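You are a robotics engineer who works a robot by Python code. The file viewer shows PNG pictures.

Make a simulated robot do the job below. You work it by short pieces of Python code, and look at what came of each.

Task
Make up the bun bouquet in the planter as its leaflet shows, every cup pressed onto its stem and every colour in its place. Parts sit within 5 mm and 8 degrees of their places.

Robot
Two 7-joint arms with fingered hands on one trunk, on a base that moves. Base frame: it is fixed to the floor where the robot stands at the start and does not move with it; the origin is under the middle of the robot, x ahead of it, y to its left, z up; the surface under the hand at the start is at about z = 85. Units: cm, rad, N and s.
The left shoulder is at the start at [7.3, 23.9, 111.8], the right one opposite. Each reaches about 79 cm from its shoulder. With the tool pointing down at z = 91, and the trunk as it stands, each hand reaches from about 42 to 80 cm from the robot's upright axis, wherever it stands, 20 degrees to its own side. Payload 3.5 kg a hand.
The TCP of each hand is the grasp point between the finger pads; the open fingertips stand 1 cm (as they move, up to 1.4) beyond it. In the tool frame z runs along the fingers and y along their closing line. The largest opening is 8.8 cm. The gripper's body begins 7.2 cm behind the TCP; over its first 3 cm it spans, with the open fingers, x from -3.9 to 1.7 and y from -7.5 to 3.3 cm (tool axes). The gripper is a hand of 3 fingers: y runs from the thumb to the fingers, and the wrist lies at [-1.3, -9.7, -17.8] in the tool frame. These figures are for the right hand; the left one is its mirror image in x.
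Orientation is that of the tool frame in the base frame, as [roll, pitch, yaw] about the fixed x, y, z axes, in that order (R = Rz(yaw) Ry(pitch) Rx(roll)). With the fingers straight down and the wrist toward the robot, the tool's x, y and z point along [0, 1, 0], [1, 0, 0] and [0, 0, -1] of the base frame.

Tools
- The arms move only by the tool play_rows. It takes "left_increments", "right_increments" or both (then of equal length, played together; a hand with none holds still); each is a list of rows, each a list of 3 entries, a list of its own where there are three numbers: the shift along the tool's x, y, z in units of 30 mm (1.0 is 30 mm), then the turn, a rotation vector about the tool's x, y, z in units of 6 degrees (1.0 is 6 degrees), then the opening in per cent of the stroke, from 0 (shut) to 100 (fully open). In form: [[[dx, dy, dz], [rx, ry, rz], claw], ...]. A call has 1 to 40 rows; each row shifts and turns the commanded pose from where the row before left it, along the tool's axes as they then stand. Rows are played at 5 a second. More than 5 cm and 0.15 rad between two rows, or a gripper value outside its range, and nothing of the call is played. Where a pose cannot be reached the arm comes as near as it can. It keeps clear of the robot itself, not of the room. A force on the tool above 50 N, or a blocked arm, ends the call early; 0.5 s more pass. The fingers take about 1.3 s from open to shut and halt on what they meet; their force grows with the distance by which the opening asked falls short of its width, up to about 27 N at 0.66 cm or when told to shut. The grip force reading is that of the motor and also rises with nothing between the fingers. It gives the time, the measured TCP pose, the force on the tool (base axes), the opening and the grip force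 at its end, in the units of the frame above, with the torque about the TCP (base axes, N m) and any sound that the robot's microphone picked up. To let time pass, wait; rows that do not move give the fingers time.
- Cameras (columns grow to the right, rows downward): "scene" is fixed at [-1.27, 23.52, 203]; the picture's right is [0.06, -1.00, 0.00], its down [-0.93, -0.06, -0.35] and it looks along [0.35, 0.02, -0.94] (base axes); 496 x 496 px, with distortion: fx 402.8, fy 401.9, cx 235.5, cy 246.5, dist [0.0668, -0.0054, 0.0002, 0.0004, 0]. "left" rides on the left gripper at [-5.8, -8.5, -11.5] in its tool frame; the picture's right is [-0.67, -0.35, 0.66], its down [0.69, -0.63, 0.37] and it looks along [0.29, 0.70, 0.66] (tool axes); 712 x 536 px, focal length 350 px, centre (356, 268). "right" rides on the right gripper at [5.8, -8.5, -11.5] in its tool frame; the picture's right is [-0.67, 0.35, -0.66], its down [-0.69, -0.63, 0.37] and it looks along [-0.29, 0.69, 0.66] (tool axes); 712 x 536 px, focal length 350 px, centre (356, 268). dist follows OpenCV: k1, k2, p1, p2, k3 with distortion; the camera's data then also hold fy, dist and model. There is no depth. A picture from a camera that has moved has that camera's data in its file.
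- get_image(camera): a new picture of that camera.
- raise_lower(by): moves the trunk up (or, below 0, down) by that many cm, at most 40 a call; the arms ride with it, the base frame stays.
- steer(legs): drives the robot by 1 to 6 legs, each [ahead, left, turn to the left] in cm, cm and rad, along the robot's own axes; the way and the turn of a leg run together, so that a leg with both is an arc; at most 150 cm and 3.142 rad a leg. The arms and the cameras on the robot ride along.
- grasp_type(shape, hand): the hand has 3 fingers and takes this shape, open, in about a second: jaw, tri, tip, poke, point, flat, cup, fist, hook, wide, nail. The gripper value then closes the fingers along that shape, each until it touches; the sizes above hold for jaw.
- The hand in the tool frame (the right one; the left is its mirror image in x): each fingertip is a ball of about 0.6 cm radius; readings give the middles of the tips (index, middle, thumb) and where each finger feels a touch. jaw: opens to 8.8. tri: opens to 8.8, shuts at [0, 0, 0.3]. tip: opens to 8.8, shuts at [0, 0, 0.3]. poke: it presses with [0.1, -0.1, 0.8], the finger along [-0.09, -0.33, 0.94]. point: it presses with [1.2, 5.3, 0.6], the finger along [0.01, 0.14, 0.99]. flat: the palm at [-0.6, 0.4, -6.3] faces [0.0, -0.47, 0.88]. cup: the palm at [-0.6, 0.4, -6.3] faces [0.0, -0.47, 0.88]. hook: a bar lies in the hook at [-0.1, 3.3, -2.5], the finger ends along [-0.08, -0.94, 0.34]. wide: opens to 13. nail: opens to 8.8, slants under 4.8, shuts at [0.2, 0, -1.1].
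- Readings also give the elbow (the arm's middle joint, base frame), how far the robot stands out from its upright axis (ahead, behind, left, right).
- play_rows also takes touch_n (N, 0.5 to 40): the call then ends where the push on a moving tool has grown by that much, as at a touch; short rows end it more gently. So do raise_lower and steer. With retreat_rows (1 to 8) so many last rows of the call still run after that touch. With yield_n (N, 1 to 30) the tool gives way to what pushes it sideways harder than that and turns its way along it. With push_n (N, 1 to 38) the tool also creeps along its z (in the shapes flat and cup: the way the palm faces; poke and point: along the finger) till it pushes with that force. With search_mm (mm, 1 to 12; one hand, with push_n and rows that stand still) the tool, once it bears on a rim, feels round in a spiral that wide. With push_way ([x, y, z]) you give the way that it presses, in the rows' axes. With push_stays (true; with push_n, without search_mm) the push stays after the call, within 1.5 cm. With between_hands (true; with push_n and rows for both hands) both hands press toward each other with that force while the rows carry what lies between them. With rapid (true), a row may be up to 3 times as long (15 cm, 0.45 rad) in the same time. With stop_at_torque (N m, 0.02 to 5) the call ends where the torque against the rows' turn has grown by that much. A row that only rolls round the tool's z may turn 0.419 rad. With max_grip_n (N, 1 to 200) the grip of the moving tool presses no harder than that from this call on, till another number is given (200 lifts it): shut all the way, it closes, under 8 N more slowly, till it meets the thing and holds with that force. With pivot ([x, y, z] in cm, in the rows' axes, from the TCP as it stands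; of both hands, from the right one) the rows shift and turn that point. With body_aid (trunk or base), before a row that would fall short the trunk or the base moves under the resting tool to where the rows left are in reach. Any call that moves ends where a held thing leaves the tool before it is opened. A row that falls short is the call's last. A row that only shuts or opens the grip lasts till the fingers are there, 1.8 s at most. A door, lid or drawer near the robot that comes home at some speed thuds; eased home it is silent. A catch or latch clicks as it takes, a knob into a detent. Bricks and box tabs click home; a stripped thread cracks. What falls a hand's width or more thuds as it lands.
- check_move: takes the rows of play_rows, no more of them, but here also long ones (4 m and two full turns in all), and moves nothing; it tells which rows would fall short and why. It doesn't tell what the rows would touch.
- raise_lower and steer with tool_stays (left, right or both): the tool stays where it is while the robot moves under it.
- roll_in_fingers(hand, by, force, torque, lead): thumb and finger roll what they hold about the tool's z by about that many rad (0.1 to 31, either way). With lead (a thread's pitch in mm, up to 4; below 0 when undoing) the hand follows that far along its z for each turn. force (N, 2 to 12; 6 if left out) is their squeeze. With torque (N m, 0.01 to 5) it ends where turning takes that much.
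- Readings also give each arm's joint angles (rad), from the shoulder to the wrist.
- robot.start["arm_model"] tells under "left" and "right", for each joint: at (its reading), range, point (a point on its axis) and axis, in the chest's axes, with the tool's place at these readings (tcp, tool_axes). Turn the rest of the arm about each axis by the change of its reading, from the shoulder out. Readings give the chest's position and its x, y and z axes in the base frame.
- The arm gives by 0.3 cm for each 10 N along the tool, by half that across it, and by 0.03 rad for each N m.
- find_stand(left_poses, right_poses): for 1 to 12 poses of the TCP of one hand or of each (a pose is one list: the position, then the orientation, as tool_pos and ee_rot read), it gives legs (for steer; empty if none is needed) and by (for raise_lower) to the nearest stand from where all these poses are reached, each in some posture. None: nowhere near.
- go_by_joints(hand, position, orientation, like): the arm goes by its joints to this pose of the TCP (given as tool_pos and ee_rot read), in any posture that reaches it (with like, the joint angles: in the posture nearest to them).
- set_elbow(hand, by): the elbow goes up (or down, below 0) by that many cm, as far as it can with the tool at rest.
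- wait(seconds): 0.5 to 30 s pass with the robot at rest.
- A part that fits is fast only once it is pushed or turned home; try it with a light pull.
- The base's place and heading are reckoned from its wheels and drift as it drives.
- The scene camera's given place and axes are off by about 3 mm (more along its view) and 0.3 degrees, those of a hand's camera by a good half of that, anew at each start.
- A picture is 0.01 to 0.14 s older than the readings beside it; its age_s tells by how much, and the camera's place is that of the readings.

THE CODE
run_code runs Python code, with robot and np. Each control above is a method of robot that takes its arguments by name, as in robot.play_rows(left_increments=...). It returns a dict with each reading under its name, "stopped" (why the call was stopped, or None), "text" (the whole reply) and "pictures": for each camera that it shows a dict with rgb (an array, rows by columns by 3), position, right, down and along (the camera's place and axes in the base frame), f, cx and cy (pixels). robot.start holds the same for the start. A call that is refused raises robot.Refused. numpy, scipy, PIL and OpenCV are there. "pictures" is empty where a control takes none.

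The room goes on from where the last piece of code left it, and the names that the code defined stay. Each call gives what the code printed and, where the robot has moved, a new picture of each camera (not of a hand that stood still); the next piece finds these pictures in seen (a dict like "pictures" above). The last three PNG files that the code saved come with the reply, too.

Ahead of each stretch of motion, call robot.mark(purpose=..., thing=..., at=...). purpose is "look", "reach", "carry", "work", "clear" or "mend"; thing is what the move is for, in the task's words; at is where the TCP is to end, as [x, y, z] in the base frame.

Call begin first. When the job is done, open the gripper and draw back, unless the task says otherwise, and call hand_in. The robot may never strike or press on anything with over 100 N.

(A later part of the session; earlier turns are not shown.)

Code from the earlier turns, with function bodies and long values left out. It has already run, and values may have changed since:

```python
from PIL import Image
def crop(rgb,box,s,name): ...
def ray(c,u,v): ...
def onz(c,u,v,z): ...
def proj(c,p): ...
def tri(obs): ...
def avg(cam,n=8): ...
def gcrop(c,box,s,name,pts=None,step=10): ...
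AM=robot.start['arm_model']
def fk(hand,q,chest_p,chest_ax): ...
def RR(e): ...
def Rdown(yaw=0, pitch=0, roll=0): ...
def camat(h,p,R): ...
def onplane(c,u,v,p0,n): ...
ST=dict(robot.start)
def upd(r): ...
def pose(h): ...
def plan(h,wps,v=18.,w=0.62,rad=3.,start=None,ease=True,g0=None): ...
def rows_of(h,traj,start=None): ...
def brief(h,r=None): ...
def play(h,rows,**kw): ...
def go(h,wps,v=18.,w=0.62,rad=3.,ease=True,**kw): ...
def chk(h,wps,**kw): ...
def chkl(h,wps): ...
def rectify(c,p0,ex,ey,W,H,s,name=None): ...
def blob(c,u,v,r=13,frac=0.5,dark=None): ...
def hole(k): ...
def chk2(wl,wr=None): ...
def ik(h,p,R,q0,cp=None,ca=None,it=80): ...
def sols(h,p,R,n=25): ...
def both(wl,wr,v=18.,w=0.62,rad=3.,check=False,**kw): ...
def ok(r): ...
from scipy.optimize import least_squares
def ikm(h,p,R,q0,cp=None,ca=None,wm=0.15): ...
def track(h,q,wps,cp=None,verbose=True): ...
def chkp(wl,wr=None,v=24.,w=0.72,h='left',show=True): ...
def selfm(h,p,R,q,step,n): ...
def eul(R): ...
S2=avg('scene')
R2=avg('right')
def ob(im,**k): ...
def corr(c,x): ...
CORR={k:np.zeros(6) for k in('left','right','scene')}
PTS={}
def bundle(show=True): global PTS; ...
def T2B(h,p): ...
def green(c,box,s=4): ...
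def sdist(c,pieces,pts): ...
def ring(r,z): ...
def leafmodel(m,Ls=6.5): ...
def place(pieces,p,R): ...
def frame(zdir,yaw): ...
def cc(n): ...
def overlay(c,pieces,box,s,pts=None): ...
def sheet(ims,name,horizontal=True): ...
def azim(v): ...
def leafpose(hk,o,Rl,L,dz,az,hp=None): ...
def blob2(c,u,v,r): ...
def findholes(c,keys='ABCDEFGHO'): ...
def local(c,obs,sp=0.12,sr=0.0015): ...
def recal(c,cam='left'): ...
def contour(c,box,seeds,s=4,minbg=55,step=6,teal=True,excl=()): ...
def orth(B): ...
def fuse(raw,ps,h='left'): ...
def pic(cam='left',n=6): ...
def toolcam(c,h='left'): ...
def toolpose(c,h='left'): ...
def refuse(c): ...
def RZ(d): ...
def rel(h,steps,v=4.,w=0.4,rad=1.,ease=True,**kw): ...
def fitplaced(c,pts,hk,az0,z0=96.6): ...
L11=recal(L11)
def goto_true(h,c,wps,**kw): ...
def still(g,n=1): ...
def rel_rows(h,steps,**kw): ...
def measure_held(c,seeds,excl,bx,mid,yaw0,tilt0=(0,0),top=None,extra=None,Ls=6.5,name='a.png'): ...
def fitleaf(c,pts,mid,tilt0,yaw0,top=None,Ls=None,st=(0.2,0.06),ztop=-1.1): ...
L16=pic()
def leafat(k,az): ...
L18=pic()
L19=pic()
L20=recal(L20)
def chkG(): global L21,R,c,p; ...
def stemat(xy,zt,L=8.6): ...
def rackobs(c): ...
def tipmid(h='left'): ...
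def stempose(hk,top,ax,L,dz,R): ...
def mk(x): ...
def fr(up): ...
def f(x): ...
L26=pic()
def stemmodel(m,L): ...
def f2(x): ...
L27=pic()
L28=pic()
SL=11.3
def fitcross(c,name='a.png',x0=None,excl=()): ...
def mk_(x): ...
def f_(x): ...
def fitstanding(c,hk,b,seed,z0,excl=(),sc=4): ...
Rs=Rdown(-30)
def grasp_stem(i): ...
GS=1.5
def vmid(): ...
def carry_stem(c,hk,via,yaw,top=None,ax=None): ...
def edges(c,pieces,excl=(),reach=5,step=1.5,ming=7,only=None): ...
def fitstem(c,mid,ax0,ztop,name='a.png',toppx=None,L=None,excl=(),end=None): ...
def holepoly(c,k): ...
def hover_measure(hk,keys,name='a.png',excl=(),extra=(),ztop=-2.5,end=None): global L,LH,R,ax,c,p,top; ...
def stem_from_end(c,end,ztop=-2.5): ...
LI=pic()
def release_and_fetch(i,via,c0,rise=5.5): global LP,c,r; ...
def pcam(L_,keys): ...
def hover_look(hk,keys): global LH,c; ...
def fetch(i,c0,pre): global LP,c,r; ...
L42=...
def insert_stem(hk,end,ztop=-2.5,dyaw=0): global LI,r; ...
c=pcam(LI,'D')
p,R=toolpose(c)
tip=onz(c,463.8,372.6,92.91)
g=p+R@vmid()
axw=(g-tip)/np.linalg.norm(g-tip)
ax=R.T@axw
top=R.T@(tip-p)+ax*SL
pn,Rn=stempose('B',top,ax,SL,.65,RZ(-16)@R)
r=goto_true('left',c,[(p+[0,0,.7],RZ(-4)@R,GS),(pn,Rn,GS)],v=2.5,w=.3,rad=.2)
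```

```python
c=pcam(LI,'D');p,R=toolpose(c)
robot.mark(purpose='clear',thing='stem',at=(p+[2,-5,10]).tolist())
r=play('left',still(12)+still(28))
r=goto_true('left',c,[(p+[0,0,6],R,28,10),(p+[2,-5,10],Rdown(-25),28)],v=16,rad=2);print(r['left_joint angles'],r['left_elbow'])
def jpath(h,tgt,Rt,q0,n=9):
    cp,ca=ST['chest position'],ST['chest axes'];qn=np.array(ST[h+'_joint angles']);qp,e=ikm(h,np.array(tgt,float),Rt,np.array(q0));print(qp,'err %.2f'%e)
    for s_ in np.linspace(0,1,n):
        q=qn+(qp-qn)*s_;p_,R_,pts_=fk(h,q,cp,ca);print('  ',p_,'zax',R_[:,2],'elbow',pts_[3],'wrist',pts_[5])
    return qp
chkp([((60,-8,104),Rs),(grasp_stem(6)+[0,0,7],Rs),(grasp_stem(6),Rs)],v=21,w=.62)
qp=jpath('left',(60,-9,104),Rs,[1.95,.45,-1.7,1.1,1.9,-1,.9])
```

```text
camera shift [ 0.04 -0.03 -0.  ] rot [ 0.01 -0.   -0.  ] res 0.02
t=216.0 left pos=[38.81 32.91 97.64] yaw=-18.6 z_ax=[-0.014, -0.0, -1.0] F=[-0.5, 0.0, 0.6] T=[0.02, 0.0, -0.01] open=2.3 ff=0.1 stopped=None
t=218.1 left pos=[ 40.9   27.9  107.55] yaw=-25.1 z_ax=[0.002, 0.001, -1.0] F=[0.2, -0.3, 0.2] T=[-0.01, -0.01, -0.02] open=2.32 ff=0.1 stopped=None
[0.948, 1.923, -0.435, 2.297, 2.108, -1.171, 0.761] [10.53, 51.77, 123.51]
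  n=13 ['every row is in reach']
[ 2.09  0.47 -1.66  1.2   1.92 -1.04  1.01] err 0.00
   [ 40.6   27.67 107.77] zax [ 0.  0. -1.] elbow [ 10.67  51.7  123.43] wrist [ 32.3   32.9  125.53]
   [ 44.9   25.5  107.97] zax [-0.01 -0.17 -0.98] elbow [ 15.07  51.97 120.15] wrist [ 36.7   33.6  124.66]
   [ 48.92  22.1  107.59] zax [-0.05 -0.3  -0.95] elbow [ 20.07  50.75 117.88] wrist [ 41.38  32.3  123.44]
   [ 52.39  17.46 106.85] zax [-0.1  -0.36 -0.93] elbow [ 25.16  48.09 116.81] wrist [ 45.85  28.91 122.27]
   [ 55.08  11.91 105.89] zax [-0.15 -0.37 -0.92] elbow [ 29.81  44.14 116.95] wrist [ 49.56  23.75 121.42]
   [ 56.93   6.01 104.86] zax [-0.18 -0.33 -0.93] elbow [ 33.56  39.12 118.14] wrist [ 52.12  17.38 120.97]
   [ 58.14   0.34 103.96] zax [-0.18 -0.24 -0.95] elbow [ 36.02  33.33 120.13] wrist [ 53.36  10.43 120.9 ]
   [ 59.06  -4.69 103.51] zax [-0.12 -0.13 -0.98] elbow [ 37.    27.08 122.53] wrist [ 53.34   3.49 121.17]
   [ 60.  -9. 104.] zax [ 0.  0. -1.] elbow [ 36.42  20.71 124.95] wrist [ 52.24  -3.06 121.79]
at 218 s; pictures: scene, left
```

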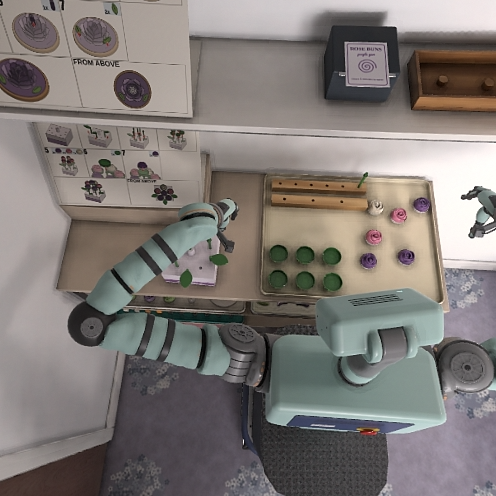

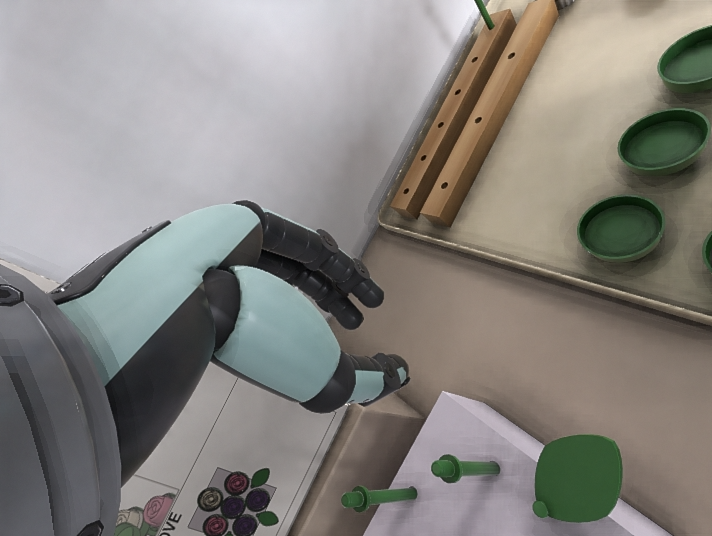

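```python
L43=pic()
robot.mark(purpose='reach',thing='sixth stem',at=[60,-9,104])
r=upd(robot.go_by_joints(hand='left',position=[60,-9,104],orientation=eul(Rs),like=qp.tolist()));brief('left');print(r['left_joint angles'],r['left_elbow'])
L44=pic()
def rackobs(c):
    out=[]
    for P in [np.array([58.45,10.93,88.2]),np.array([58.43,1.94,88.2]),np.array([58.41,-7.06,88.2])]+[np.array([63.96-.02*k,12.42-4.99*k,88.2]) for k in range(5)]:
        if (P-c['position'])@c['along']<3: continue
        uv=proj(c,P); rr=np.linalg.norm(proj(c,P+ring(.48,0))-uv,axis=1); b=blob2(c,*uv,int(rr.max()+5))
        if b is not None and 0.7<b[1].max()/2/rr.max()<1.3: out.append((P,b[0]))
    return out
_local=local
def local(c,obs,**k): return _local(c,obs,**k) if len(obs) else c
c=local(L44,rackobs(L44))
if fetch(6,c,[]):
    r=carry_stem(c,'D',[(58,-6,104),(40,22,108.8),(32.8,33.8,108.5)],-38)
    if r and not r['stopped']:
        print(r['left_fingertips'],r.get('left_touch'),r['left_joint angles'],r['left_elbow']);hover_look('D','D')
```

```text
t=221.3 left pos=[ 60.04  -9.06 104.07] yaw=-30.0 z_ax=[-0.0, -0.002, -1.0] F=[-0.8, -0.3, 1.1] T=[0.01, 0.0, -0.01] open=2.33 ff=0.0 stopped=None
[2.108, 0.469, -1.691, 1.213, 1.925, -1.012, 1.014] [36.07, 20.9, 125.95]
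camera shift [-0.05  0.03  0.06] rot [-0.03 -0.01 -0.01] res 0.48
t=223.3 left pos=[ 63.87 -12.22  94.38] yaw=-30.0 z_ax=[-0.002, -0.001, -1.0] F=[-0.1, 0.0, 0.0] T=[-0.03, 0.01, 0.01] open=2.19 ff=0.1 stopped=None
[37.5, 15.28, 117.59]
camera shift [-0.13 -0.06 -0.11] rot [-0.    0.02 -0.01] res 0.06
offset [-0.15 -0.06 -0.1 ]
t=225.1 left pos=[ 63.6  -12.65  94.43] yaw=-30.0 z_ax=[-0.001, -0.001, -1.0] F=[0.4, 0.0, 0.3] T=[0.0, -0.01, -0.03] open=0.06 ff=2.8 stopped=None
[[-0.66, 0.47, 0.38], [0.76, 0.46, 0.35], [-0.11, -0.82, 0.18]] [[-0.27, 0.39, 0.4], [0.4, 0.34, 0.5], [-0.02, -0.37, 0.2]]
camera shift [-0.08  0.07 -0.03] rot [-0.02  0.01 -0.  ] res 0.04
t=231.8 left pos=[ 32.27  35.03 102.78] yaw=-38.0 z_ax=[0.001, 0.002, -1.0] F=[-0.5, 0.7, 0.9] T=[0.0, 0.03, 0.0] open=0.0 ff=3.3 stopped=None
[[-0.85, 0.45, 0.31], [0.7, 0.49, 0.21], [-0.11, -0.82, 0.18]] [[-0.38, 0.19, 0.31], [0.36, 0.36, 0.26], [-0.01, -0.34, 0.31]] [2.243, 2.407, -1.864, 2.417, 2.292, -1.299, 0.129] [-1.32, 51.95, 115.63]
hole px [465.55 372.56]
at 232 s; pictures: scene, left, c.png, b.png, a.png
```

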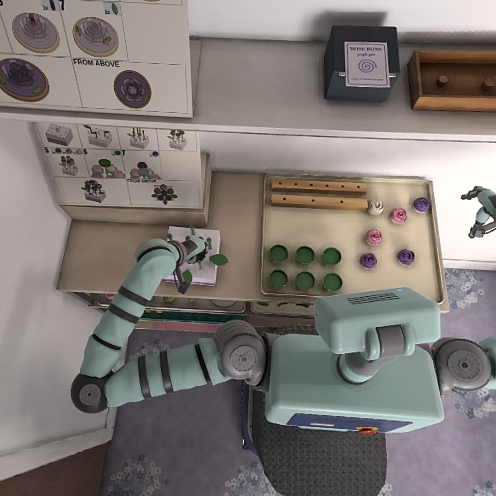

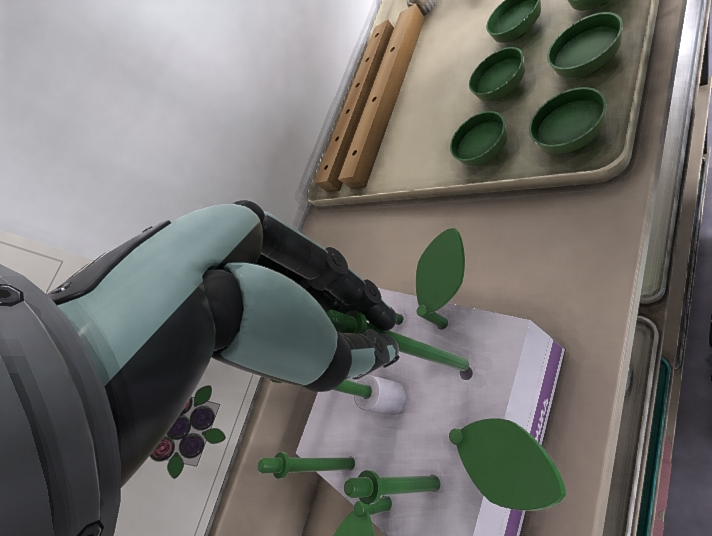

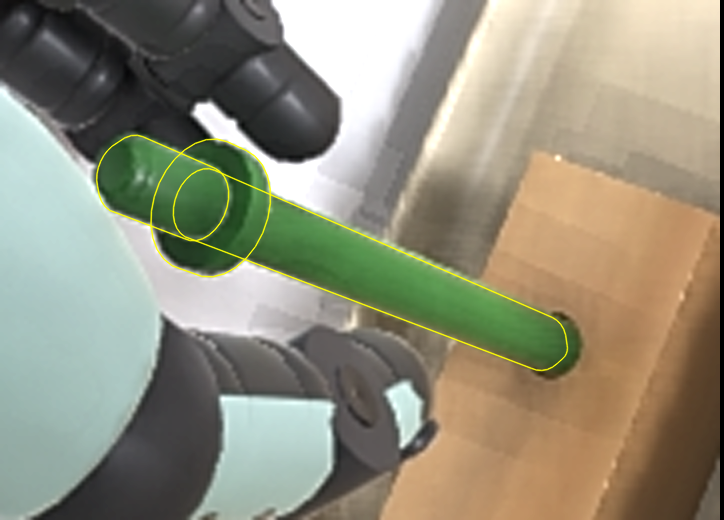

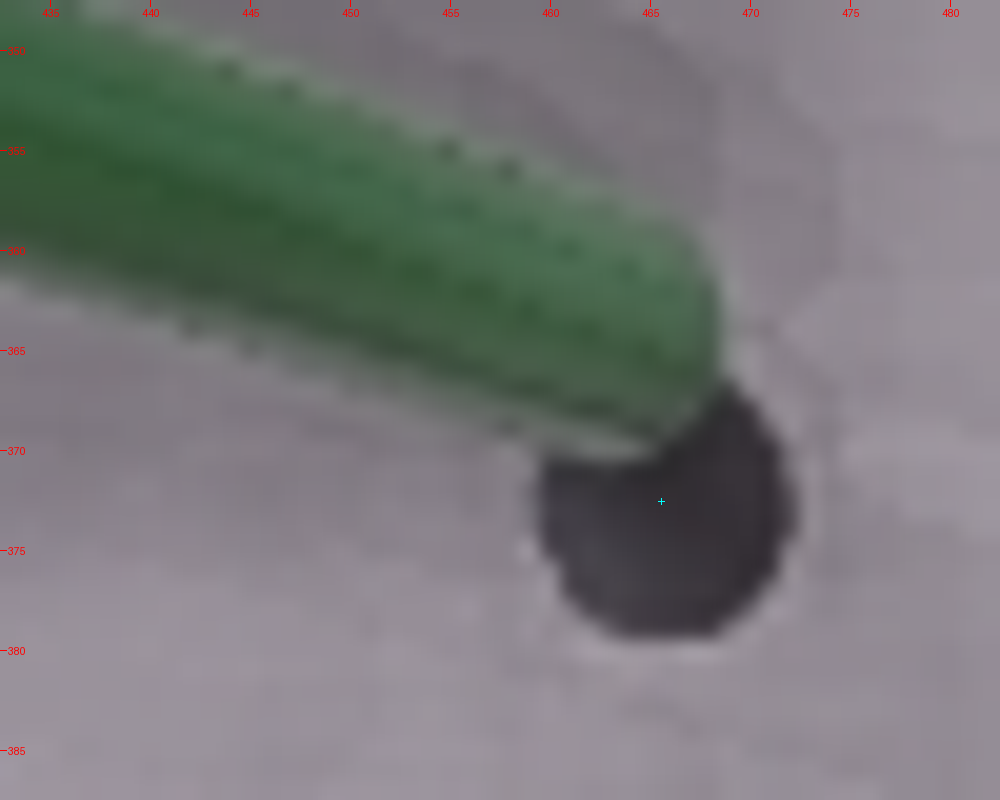

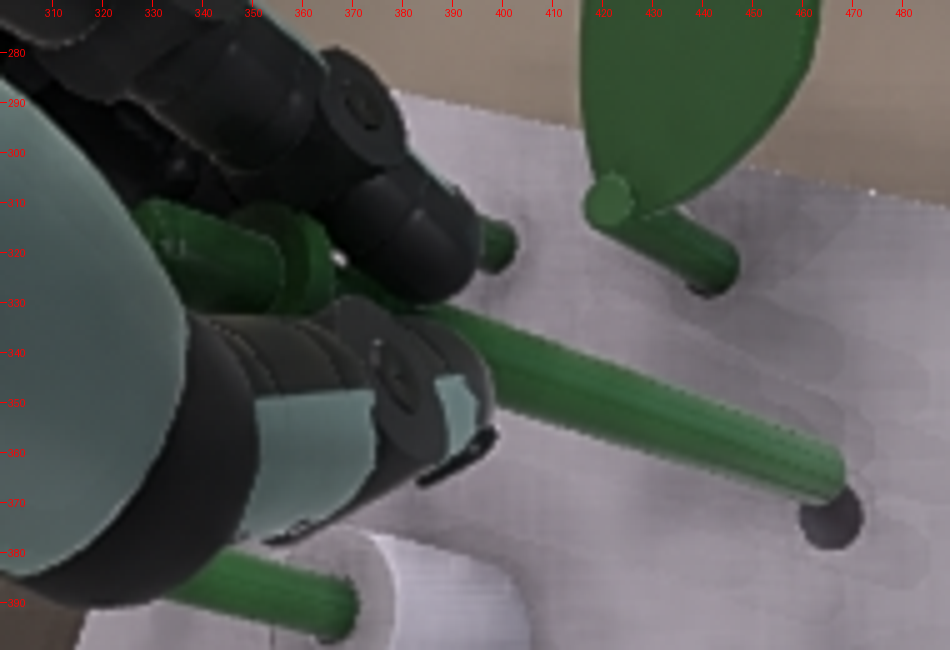

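```python
c=local(LH,[(PTS['hD'],(465.6,372.6))])
insert_stem('D',(462.6,364.0),-2.45,dyaw=-4)
```

```text
camera shift [ 0. -0.  0.] rot [ 0. -0.  0.] res 0.00
top [ 0.01 -0.   -2.45] tip - hole [-0.42 -0.4   1.06] axis [0.02 0.03 1.  ]
t=235.2 left pos=[32.59 35.38 97.89] yaw=-41.6 z_ax=[0.02, 0.029, -0.999] F=[0.5, 0.4, 1.3] T=[0.0, 0.01, 0.05] open=0.0 ff=3.4 stopped=stopped in row 14 (left hand): the force on the tool changed by as much as was asked; the commanded pose now lies on the row's line, as far along as the tool got
[[-0.78, 0.35, 0.37], [0.68, 0.44, 0.25], [-0.11, -0.82, 0.18]] [[-0.37, 0.16, 0.36], [0.37, 0.28, 0.34], [0.03, -0.35, 0.28]] depth 3.88 [2.21, 2.41, -2.049, 2.433, 2.119, -1.127, -0.049] [-1.82, 51.69, 115.31]
at 235 s; pictures: scene, left, b.png
```

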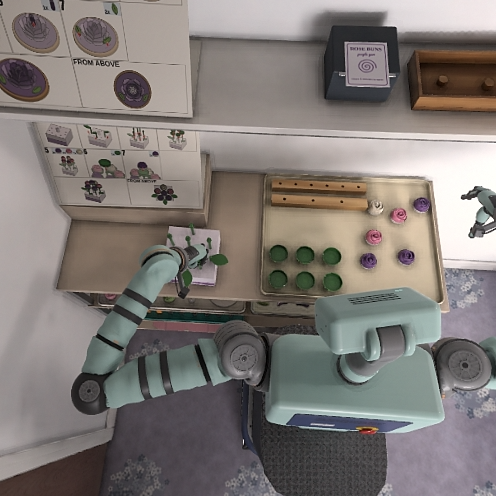

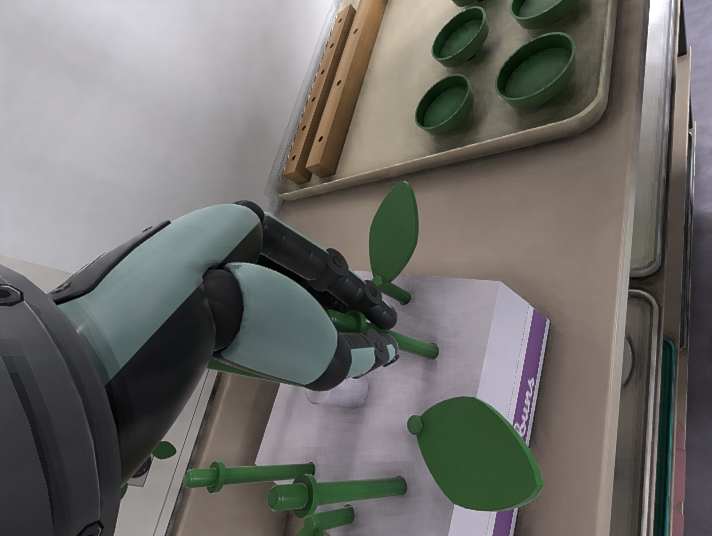

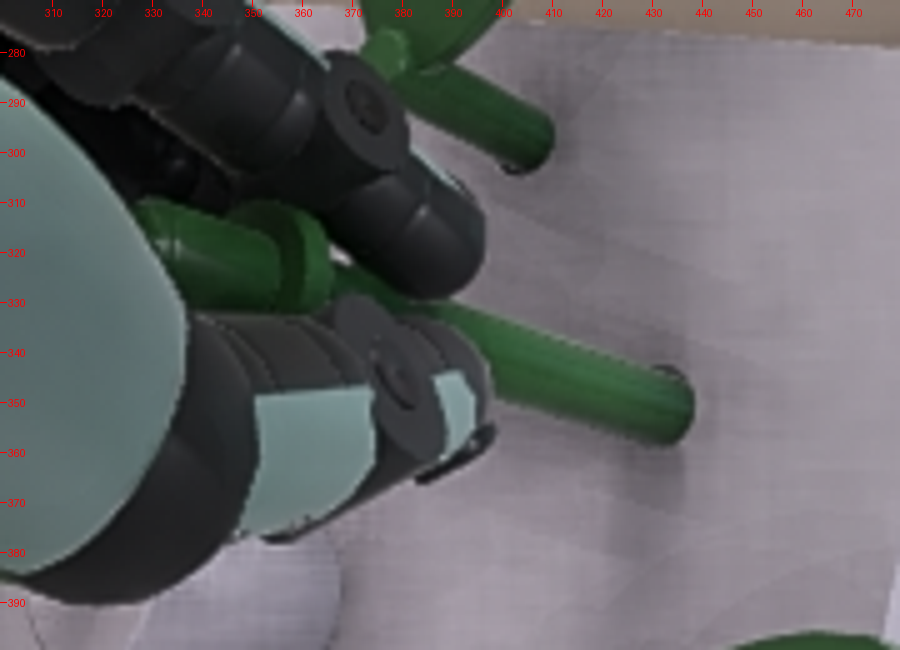

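```python
gcrop(L27,(370,0,500,100),6,'a.png')
gcrop(LI,(400,0,600,150),5,'b.png')
gcrop(L42,(560,110,712,370),3.5,'c.png')
```

```text
at 235 s; pictures: a.png, b.png, c.png
```

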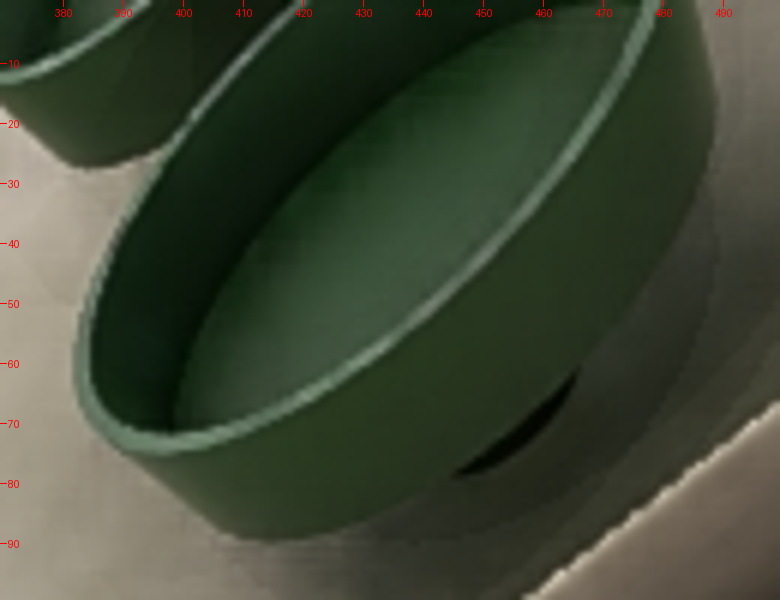

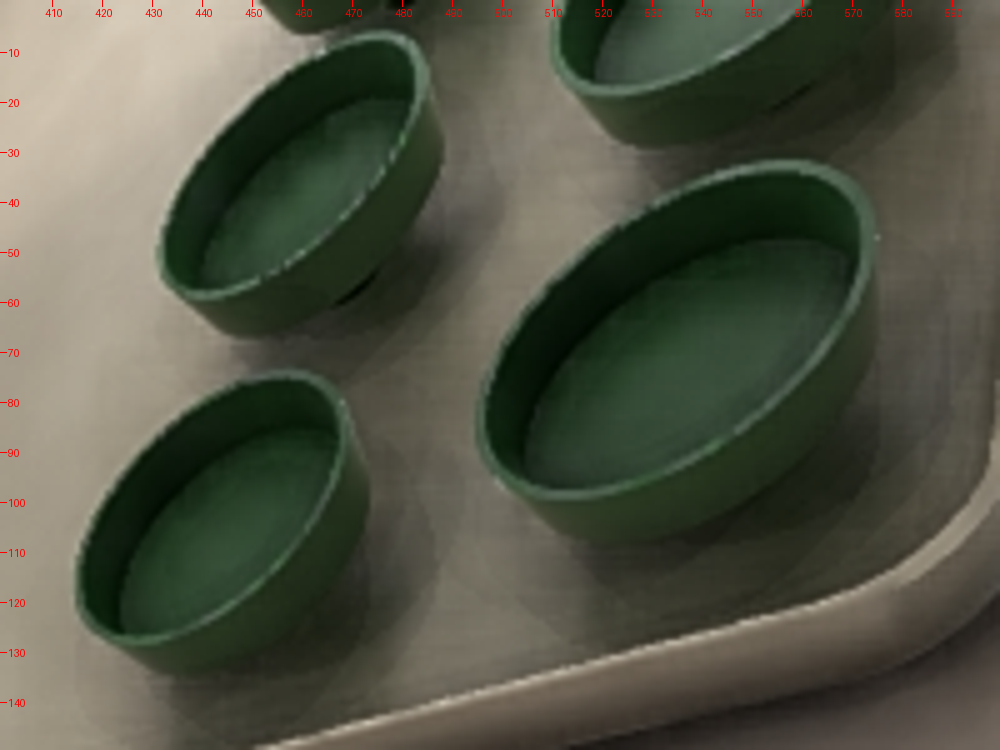

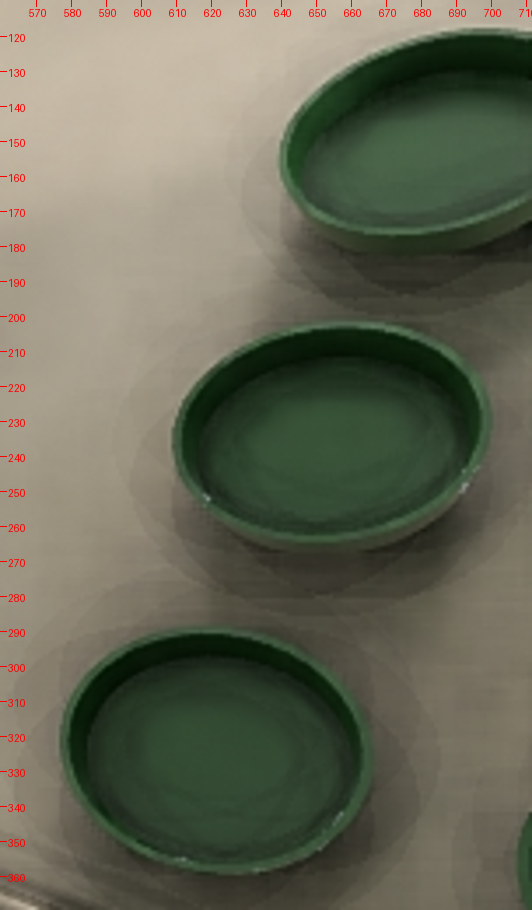

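```python
TH2=np.linspace(0,2*np.pi,72,endpoint=False)
def ring2(r,z): return np.c_[r*np.cos(TH2),r*np.sin(TH2),np.full(len(TH2),z)]
def cupmodel(m):
    Rr,Rb,Hw=m[:3]; return [np.r_[ring2(Rr,0),ring2(Rb,-Hw)]]
Sx=corr(S2,CORR['scene'])
cup0=np.array([onz(Sx,u,v,88)[:2] for u,v in [(277.8,252.8),(304.5,254.2),(331.2,255.5),(277.7,278.5),(304.6,279.9),(332,281.3)]]);print(cup0)
vs={'L26':L26,'L27':L27,'L28':L28,'L42':L42,'L43':L43,'LI':LI,'LH':LH,'L18':recal(L18),'L19':recal(L19),'L11':recal(L11),'L20':L20}
x=np.r_[2.7,2.45,1.5,88.0,cup0.ravel(),np.zeros(3*len(vs))]
def cups_of(x): return [place(cupmodel(x),np.r_[x[4+2*k:6+2*k],x[3]],np.eye(3))[0] for k in range(6)]
def camv(x,j,c_): return corr(c_,np.r_[x[16+3*j:19+3*j],0,0,0])
for reach in (6,4,2.5):
    data=[]
    for j,(n,c_) in enumerate(vs.items()):
        cj=camv(x,j,c_);pcs=cups_of(x);ok_=[k for k in range(6) if ((pcs[k]-cj['position'])@cj['along']).min()>5]
        for k in ok_:
            if n=='L20' and k<3: continue
            e=edges(cj,[pcs[k]]+[pcs[m] for m in ok_ if m!=k],reach=reach,step=4,ming=8,only=[0])
            if len(e)>8: data.append((j,c_,k,e))
    s=least_squares(lambda x:np.r_[np.concatenate([sdist(camv(x,j,c_),[cups_of(x)[k]],e)/1.5 for j,c_,k,e in data]),x[16:]/.06],x,loss='soft_l1',f_scale=.5,max_nfev=15);x=s.x
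    print(x[:4],len(data),np.sqrt(np.mean(s.fun**2)))
CUPS=x[4:16].reshape(6,2);CM=x[:3];ZR=x[3];print(CUPS)
ims=[]
for n,b,sc in (('L27',(370,0,500,100),4),('LI',(400,0,600,150),3)):
    j=list(vs).index(n);cj=camv(x,j,vs[n]);pcs=cups_of(x)
    ims.append(overlay(cj,pcs+[ring2(CM[0],ZR)+np.r_[CUPS[0],0],ring2(1.2,85.2)+np.r_[CUPS[0],0],ring2(1.2,85.2)+np.r_[CUPS[1],0],ring2(CM[1]-.15,ZR-1.2)+np.r_[CUPS[0],0]],b,sc,np.concatenate([e for jj,_,k,e in data if jj==j])))
sheet(ims,'a.png')
```

```text
[[40.03 12.57]
 [40.04  4.51]
 [40.08 -3.49]
 [31.93 12.45]
 [31.96  4.53]
 [32.01 -3.5 ]]
[ 2.72  2.44  1.58 88.15] 33 1.0220968075401453
[ 2.71  2.49  1.53 88.15] 32 0.7902252464156525
[ 2.71  2.53  1.49 88.15] 32 0.5506614345518449
[[   39.97    12.55]
 [   40.       4.53]
 [   39.98    -3.52]
 [   31.93    12.57]
 [   31.91     4.61]
 [-9823.47  7593.42]]
at 235 s; pictures: a.png
```

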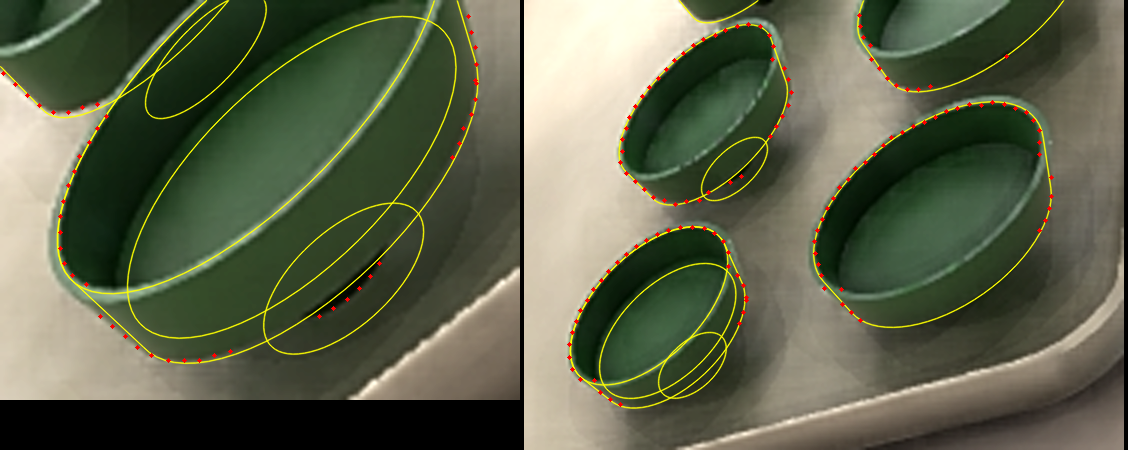

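```python
CUPS=np.array([[40,12.55],[40,4.53],[40,-3.5],[31.95,12.55],[31.95,4.55],[31.97,-3.5]])
j=list(vs).index('L27');cj=camv(x,j,L27)
rad=lambda c_,uv,z,k:np.round([np.linalg.norm(onz(c_,*q,z)[:2]-CUPS[k]) for q in uv],2)
for z in (85.2,85.5): print('hub',z,rad(cj,[(445,78.5),(452,77.5),(458,73),(463,67),(465.5,61.5)],z,0))
for z in (88.1,88.2,88.3): print('rim',z,rad(cj,[(381.7,58),(390,31),(405,10),(395,75),(430,60),(460,32),(478,4)],z,0))
for z in (86.6,86.7,86.8): print('bottom',z,rad(cj,[(414,89.7),(435,84),(470,56),(488.7,20)],z,0))
for z in (86.8,86.9,87.0): print('floor',z,rad(cj,[(398.5,68),(404,48),(420,28),(445,8),(468,.5)],z,0))
Rc=corr(R2,CORR['right'])
B={'cream':[(Rc,169,222),(recal(L16),344,224.5),(Sx,376.5,204.5)],'pinkA':[(Rc,76,276),(recal(L16),462,102),(Sx,375,235.3)],'pinkB':[(Rc,205,280),(recal(L16),337,155),(Sx,400,213)],'purpFar':[(Rc,269,297),(recal(L16),289,157),(Sx,423,203)],'purpR':[(Rc,107,392),(Sx,407,255),(recal(L11),444,46)],'purpL':[(Sx,369.7,259),(recal(L11),531,54)]}
for k,v in B.items(): print(k,tri(v))
gcrop(L16,(260,0,700,270),3,'a.png',step=20)
```

```text
hub 85.2 [0.62 0.55 0.5  0.56 0.68]
hub 85.5 [0.82 0.96 0.96 0.92 0.87]
rim 88.1 [2.89 3.25 3.37 2.77 2.68 2.7  2.78]
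rim 88.2 [2.8  3.04 3.13 2.85 2.85 2.87 2.88]
rim 88.3 [2.71 2.84 2.89 2.94 3.02 3.03 2.99]
bottom 86.6 [2.43 2.33 2.34 2.52]
bottom 86.7 [2.5  2.47 2.49 2.56]
bottom 86.8 [2.57 2.61 2.63 2.61]
floor 86.8 [2.75 3.18 3.19 3.1  2.8 ]
floor 86.9 [2.64 2.99 2.99 2.9  2.67]
floor 87.0 [2.53 2.81 2.78 2.71 2.55]
cream (array([ 57.84, -17.88,  88.11]), [0.21, 0.13, 0.14])
pinkA (array([ 47.34, -16.85,  88.18]), [0.19, 0.17, 0.03])
pinkB (array([ 55.32, -24.99,  87.98]), [0.15, 0.06, 0.11])
purpFar (array([ 59.17, -32.08,  88.08]), [0.25, 0.13, 0.25])
purpR (array([ 41.45, -25.82,  87.93]), [0.21, 0.17, 0.1])
purpL (array([ 39.63, -14.9 ,  87.96]), [0.0, 0.0])
at 235 s; pictures: a.png
```

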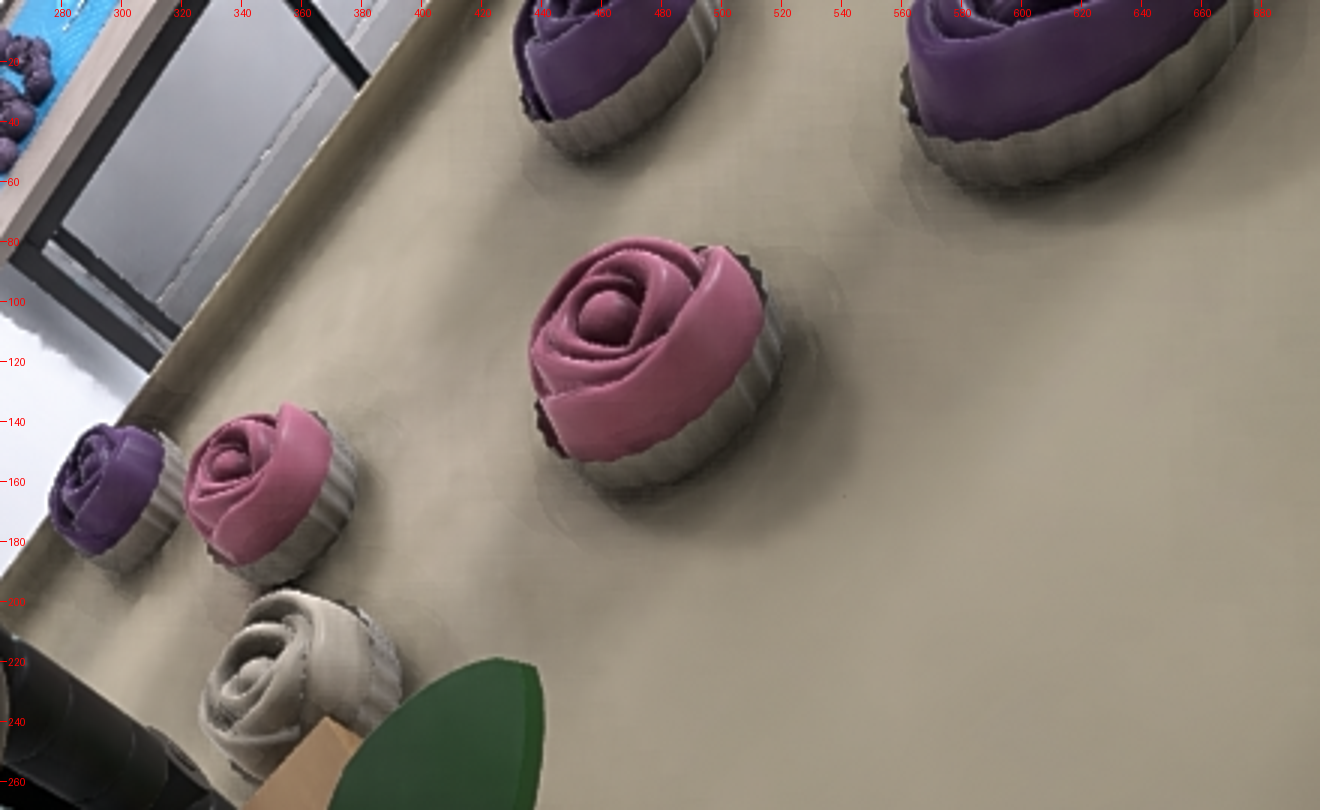

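```python
import inspect
S1=pic('scene')
Image.fromarray(S1['rgb']).resize((992,992),Image.BICUBIC).save('s1.png')
Image.fromarray(LI['rgb']).save('li.png')
```

```text
at 235 s; pictures: s1.png, li.png
```

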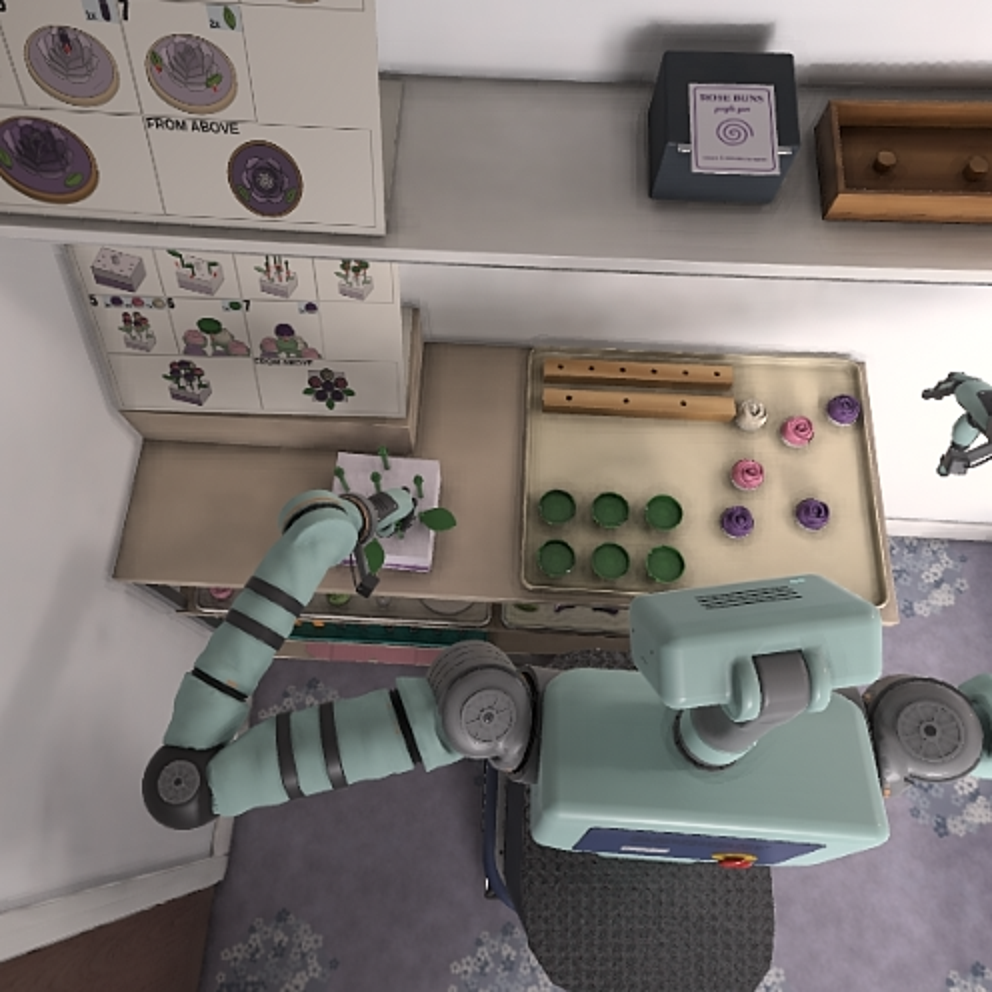

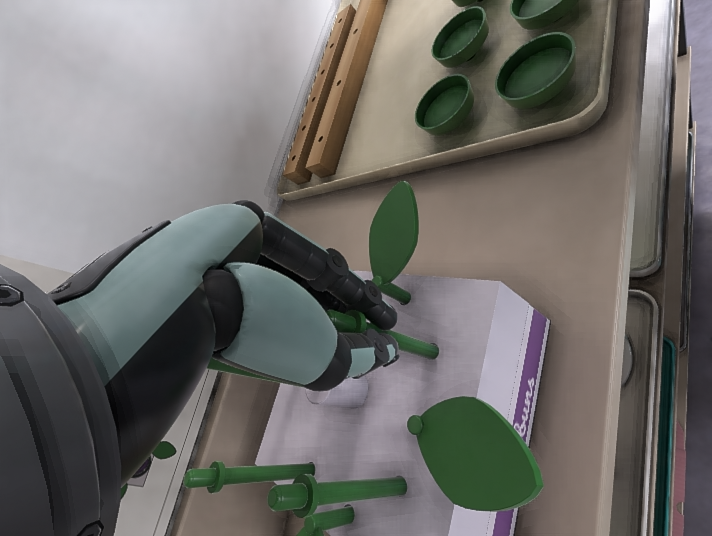

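```python
Rc=pic('right',3); Image.fromarray(Rc['rgb']).save('r.png')
BUN=dict(cream=(57.84,-17.88),pinkA=(47.34,-16.85),pinkB=(55.32,-24.99),purpFar=(59.17,-32.08),purpR=(41.45,-25.82),purpL=(39.63,-14.9))
lo,hi=np.array(AM['left']['range']).T
qn=np.array(ST['left_joint angles'])
def reach(p,R,off,q0=None):
    cp=np.array(ST['chest position'])+np.r_[off]
    q,e=ikm('left',np.array(p,float),R,qn if q0 is None else q0,cp,ST['chest axes'])
    return q,e,np.minimum(q-lo,hi-q).min(),fk('left',q,cp,ST['chest axes'])[2]
import time
t0=time.time()
for off in [(-6,-16,0),(-9,-14,0),(-10,-20,0)]:
    print('stand',off)
    for name,p in [('cupN1',(32,12.5,88)),('cupN2',(32,4.5,88)),('cupN3',(32,-3.5,88)),('purpFar',(59.2,-32.1,88)),('cream',(57.8,-17.9,88)),('D',(32.5,35.2,102)),('A',(43,38,102)),('F',(32.8,41.9,102)),('O',(37.3,38.3,110))]:
        s=''
        for yw in range(-105,76,15):
            q,e,m,_=reach(p,Rdown(yw),off)
            s+=' %d:%s'%(yw,'%.2f'%m if e<0.15 else '--')
        print('  ',name,s)
print(time.time()-t0)
```

```text
stand (-6, -16, 0)
   cupN1  -105:0.19 -90:0.27 -75:0.36 -60:0.27 -45:0.17 -30:0.08 -15:0.01 0:-- 15:-- 30:-- 45:-- 60:-- 75:--
   cupN2  -105:0.33 -90:0.35 -75:0.25 -60:0.16 -45:0.06 -30:0.00 -15:-- 0:-- 15:-- 30:-- 45:-- 60:-- 75:--
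   cupN3  -105:0.42 -90:0.32 -75:0.22 -60:0.13 -45:0.05 -30:0.00 -15:0.00 0:0.00 15:0.03 30:-- 45:-- 60:-- 75:0.00
   purpFar  -105:-- -90:-- -75:-- -60:-- -45:-- -30:-- -15:-- 0:-- 15:-- 30:-- 45:-- 60:-- 75:--
   cream  -105:-- -90:-- -75:0.35 -60:0.43 -45:0.59 -30:0.56 -15:0.51 0:0.53 15:0.44 30:0.38 45:0.35 60:-- 75:--
   D  -105:-- -90:-- -75:-- -60:0.04 -45:0.26 -30:0.32 -15:0.28 0:0.26 15:0.26 30:0.29 45:0.33 60:0.34 75:0.37
   A  -105:-- -90:-- -75:0.02 -60:0.08 -45:0.00 -30:0.14 -15:0.43 0:0.48 15:0.50 30:0.51 45:0.50 60:0.46 75:0.35
   F  -105:-- -90:-- -75:-- -60:-- -45:0.06 -30:0.31 -15:0.32 0:0.29 15:0.28 30:0.30 45:0.34 60:0.41 75:0.48
   O  -105:-- -90:-- -75:-- -60:-- -45:0.00 -30:0.25 -15:0.47 0:0.45 15:0.45 30:0.47 45:0.52 60:0.59 75:0.57
stand (-9, -14, 0)
   cupN1  -105:0.17 -90:0.29 -75:0.44 -60:0.34 -45:0.24 -30:0.15 -15:0.08 0:0.03 15:0.02 30:0.04 45:0.01 60:-- 75:--
   cupN2  -105:0.30 -90:0.45 -75:0.35 -60:0.25 -45:0.16 -30:0.09 -15:0.04 0:0.03 15:0.05 30:0.05 45:-- 60:-- 75:--
   cupN3  -105:0.41 -90:0.44 -75:0.34 -60:0.25 -45:0.17 -30:0.12 -15:0.10 0:0.12 15:0.16 30:-- 45:0.00 60:0.00 75:0.00
   purpFar  -105:-- -90:-- -75:-- -60:-- -45:-- -30:-- -15:-- 0:-- 15:-- 30:-- 45:-- 60:-- 75:--
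   cream  -105:-- -90:-- -75:-- -60:0.39 -45:0.48 -30:0.53 -15:0.47 0:0.51 15:0.45 30:0.33 45:-- 60:-- 75:--
   D  -105:-- -90:-- -75:-- -60:0.00 -45:0.23 -30:0.41 -15:0.37 0:0.35 15:0.36 30:0.39 45:0.37 60:0.39 75:0.44
   A  -105:-- -90:-- -75:0.11 -60:0.13 -45:0.11 -30:0.19 -15:0.43 0:0.49 15:0.49 30:0.49 45:0.48 60:0.41 75:0.34
   F  -105:-- -90:-- -75:-- -60:-- -45:0.01 -30:0.29 -15:0.41 0:0.37 15:0.37 30:0.39 45:0.45 60:0.51 75:0.55
   O  -105:-- -90:-- -75:-- -60:0.00 -45:0.00 -30:0.23 -15:0.48 0:0.55 15:0.55 30:0.58 45:0.63 60:0.56 75:0.38
stand (-10, -20, 0)
   cupN1  -105:0.11 -90:0.16 -75:0.25 -60:0.43 -45:0.38 -30:0.29 -15:0.20 0:0.14 15:0.10 30:0.10 45:0.14 60:0.00 75:--
   cupN2  -105:0.22 -90:0.31 -75:0.45 -60:0.35 -45:0.25 -30:0.16 -15:0.10 0:0.06 15:0.05 30:0.08 45:-- 60:-- 75:--
   cupN3  -105:0.32 -90:0.45 -75:0.38 -60:0.28 -45:0.19 -30:0.12 -15:0.08 0:0.08 15:0.10 30:0.03 45:-- 60:-- 75:--
   purpFar  -105:-- -90:-- -75:-- -60:-- -45:-- -30:-- -15:-- 0:-- 15:-- 30:-- 45:-- 60:-- 75:--
   cream  -105:-- -90:-- -75:-- -60:0.38 -45:0.52 -30:0.53 -15:0.49 0:0.56 15:0.47 30:0.40 45:0.29 60:-- 75:--
   D  -105:-- -90:-- -75:-- -60:-- -45:0.01 -30:0.29 -15:0.43 0:0.39 15:0.39 30:0.42 45:0.47 60:0.54 75:0.53
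   A  -105:-- -90:-- -75:-- -60:-- -45:0.22 -30:0.14 -15:0.24 0:0.48 15:0.47 30:0.46 45:0.45 60:0.41 75:0.41
   F  -105:-- -90:-- -75:-- -60:-- -45:-- -30:-- -15:0.29 0:0.45 15:0.44 30:0.44 45:0.48 60:0.55 75:0.51
   O  -105:-- -90:-- -75:-- -60:0.04 -45:0.06 -30:0.06 -15:0.30 0:0.58 15:0.60 30:0.61 45:0.61 60:0.55 75:0.49
48.62267541885376
at 235 s; pictures: r.png
```

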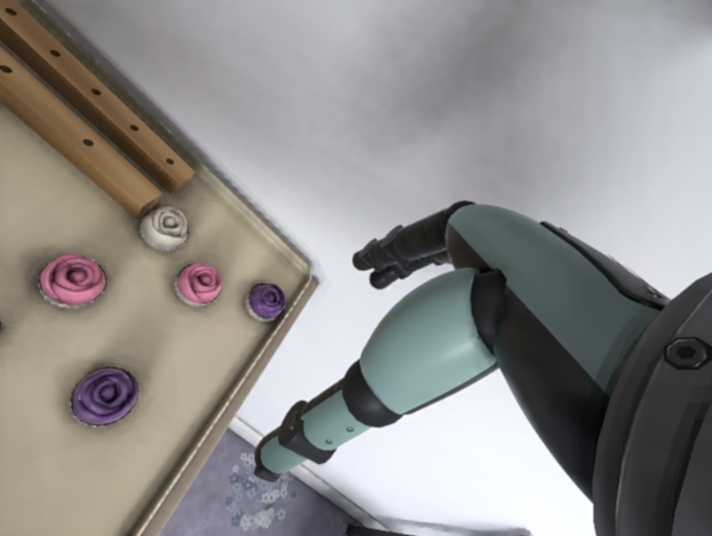

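```python
t0=time.time()
for off in [(-6,-25,0),(-8,-27,0)]:
    print('stand',off)
    for name,p,ys in [('cupN1',(32,12.5,88),range(-75,1,15)),('cupN2',(32,4.5,88),range(-90,-29,15)),('cupN3',(32,-3.5,88),range(-90,-29,15)),('cupF3',(40,-3.5,88),range(-60,16,15)),('purpL',(39.6,-14.9,88),range(-75,1,15)),('purpFar',(59.2,-32.1,87.3),range(-75,16,15)),('D',(32.5,35.2,102),range(-60,121,15)),('A',(43,38,102),range(-30,106,15)),('F',(32.8,41.9,102),range(-30,106,15)),('H',(39.2,43.7,102),range(-45,121,15)),('B',(38.8,32.9,102),range(-30,61,15))]:
        s=''
        for yw in ys:
            q,e,m,_=reach(p,Rdown(yw),off)
            s+=' %d:%s'%(yw,'%.2f'%m if e<0.15 else '--')
        print('  ',name,s)
P=lambda p,yw:list(map(float,p))+list(map(float,eul(Rdown(yw))))
r=robot.find_stand(left_poses=[P((32,12.5,88),-50),P((32,4.5,88),-60),P((32,-3.5,88),-60),P((59.2,-32.1,87.3),-25),P((32.5,35.2,102),-15),P((43,38,102),70),P((39.2,43.7,102),-15),P((32.8,41.9,102),52),P((37.3,38.3,112),20)])
print(r['text'][:600])
print(time.time()-t0)
```

```text
stand (-6, -25, 0)
   cupN1  -75:0.14 -60:0.32 -45:0.34 -30:0.28 -15:0.19 0:0.11
   cupN2  -90:0.24 -75:0.38 -60:0.29 -45:0.19 -30:0.10
   cupN3  -90:0.35 -75:0.26 -60:0.17 -45:0.07 -30:0.00
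   cupF3  -60:0.47 -45:0.37 -30:0.29 -15:0.23 0:0.20 15:0.21
   purpL  -75:0.53 -60:0.43 -45:0.35 -30:0.29 -15:0.27 0:0.28
   purpFar  -75:-- -60:0.43 -45:0.63 -30:0.58 -15:0.49 0:0.51 15:0.42
   D  -60:-- -45:0.00 -30:0.25 -15:0.34 0:0.30 15:0.29 30:0.29 45:0.34 60:0.40 75:0.47 90:0.56 105:0.29 120:0.13
   A  -30:0.17 -15:0.12 0:0.35 15:0.46 30:0.46 45:0.46 60:0.45 75:0.64 90:0.81 105:0.49
   F  -30:-- -15:0.19 0:0.41 15:0.37 30:0.36 45:0.39 60:0.44 75:0.50 90:0.58 105:0.22
   H  -45:-- -30:-- -15:0.13 0:0.14 15:0.43 30:0.45 45:0.46 60:0.45 75:0.43 90:0.82 105:0.72 120:0.47
   B  -30:0.09 -15:0.39 0:0.48 15:0.48 30:0.50 45:0.55 60:0.52
stand (-8, -27, 0)
   cupN1  -75:0.06 -60:0.19 -45:0.34 -30:0.34 -15:0.29 0:0.21
   cupN2  -90:0.18 -75:0.29 -60:0.39 -45:0.30 -30:0.20
   cupN3  -90:0.35 -75:0.36 -60:0.26 -45:0.16 -30:0.08
   cupF3  -60:0.57 -45:0.47 -30:0.38 -15:0.31 0:0.28 15:0.28
   purpL  -75:0.61 -60:0.51 -45:0.42 -30:0.35 -15:0.32 0:0.33
   purpFar  -75:-- -60:0.25 -45:0.52 -30:0.62 -15:0.49 0:0.50 15:0.42
   D  -60:-- -45:-- -30:0.06 -15:0.35 0:0.39 15:0.36 30:0.37 45:0.41 60:0.47 75:0.54 90:0.51 105:0.38 120:0.09
   A  -30:-- -15:0.21 0:0.26 15:0.48 30:0.44 45:0.42 60:0.42 75:0.43 90:0.66 105:0.71
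   F  -30:-- -15:-- 0:0.30 15:0.44 30:0.46 45:0.47 60:0.52 75:0.59 90:0.45 105:0.70
   H  -45:-- -30:-- -15:-- 0:0.20 15:0.31 30:0.43 45:0.41 60:0.40 75:0.70 90:0.88 105:0.85 120:--
   B  -30:0.00 -15:0.24 0:0.45 15:0.49 30:0.50 45:0.50 60:0.60
legs: [[0.0, -22.5, 0.0]]
by: 0.0
25.51882028579712
at 235 s; pictures: scene
```

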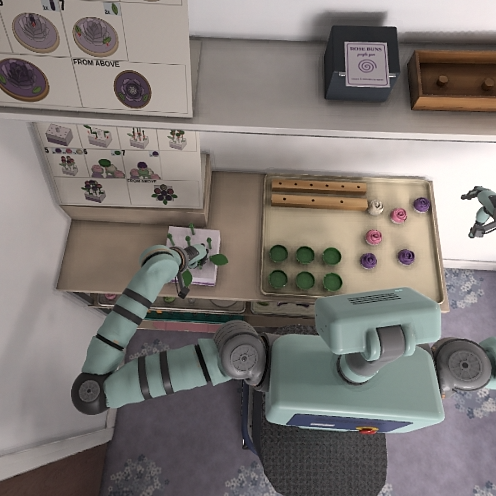

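```python
p,R=pose('left')
robot.mark(purpose='clear',thing='stem',at=[33.5,35.0,109.0])
rows=still(12)+still(26)
tr=plan('left',[(p+[0,0,7.5],R,30),(np.array([33.5,35.0,109.0]),Rdown(-40),60)],v=14,g0=26)
rows+=rows_of('left',tr)
r=robot.check_move(left_increments=rows); print(r['text'])
if 'fall short' not in r['text']:
    r=play('left',rows)
    LJ=pic('left'); Image.fromarray(LJ['rgb']).save('lj.png')
    print(ST['left_joint angles'],ST['left_elbow'],ST['left_fingertips'])
```

```text
every row is in reach
left fingertips at the last pose, as now bent (base frame): [[33.2, 34.1, 108.5], [34.1, 35.3, 108.6], [32.7, 35.4, 108.7]]
t=238.3 left pos=[ 33.38  35.06 109.09] yaw=-40.2 z_ax=[0.004, -0.007, -1.0] F=[-0.9, 0.4, -0.4] T=[-0.01, 0.02, -0.02] open=5.06 ff=0.2 stopped=None
[2.204, 2.302, -1.62, 2.292, 2.531, -1.445, 0.178] [0.93, 52.3, 117.91] [[-0.79, 3.15, 0.24], [0.68, 3.16, 0.27], [-0.02, -3.15, 0.33]]
at 238 s; pictures: scene, left, lj.png
```

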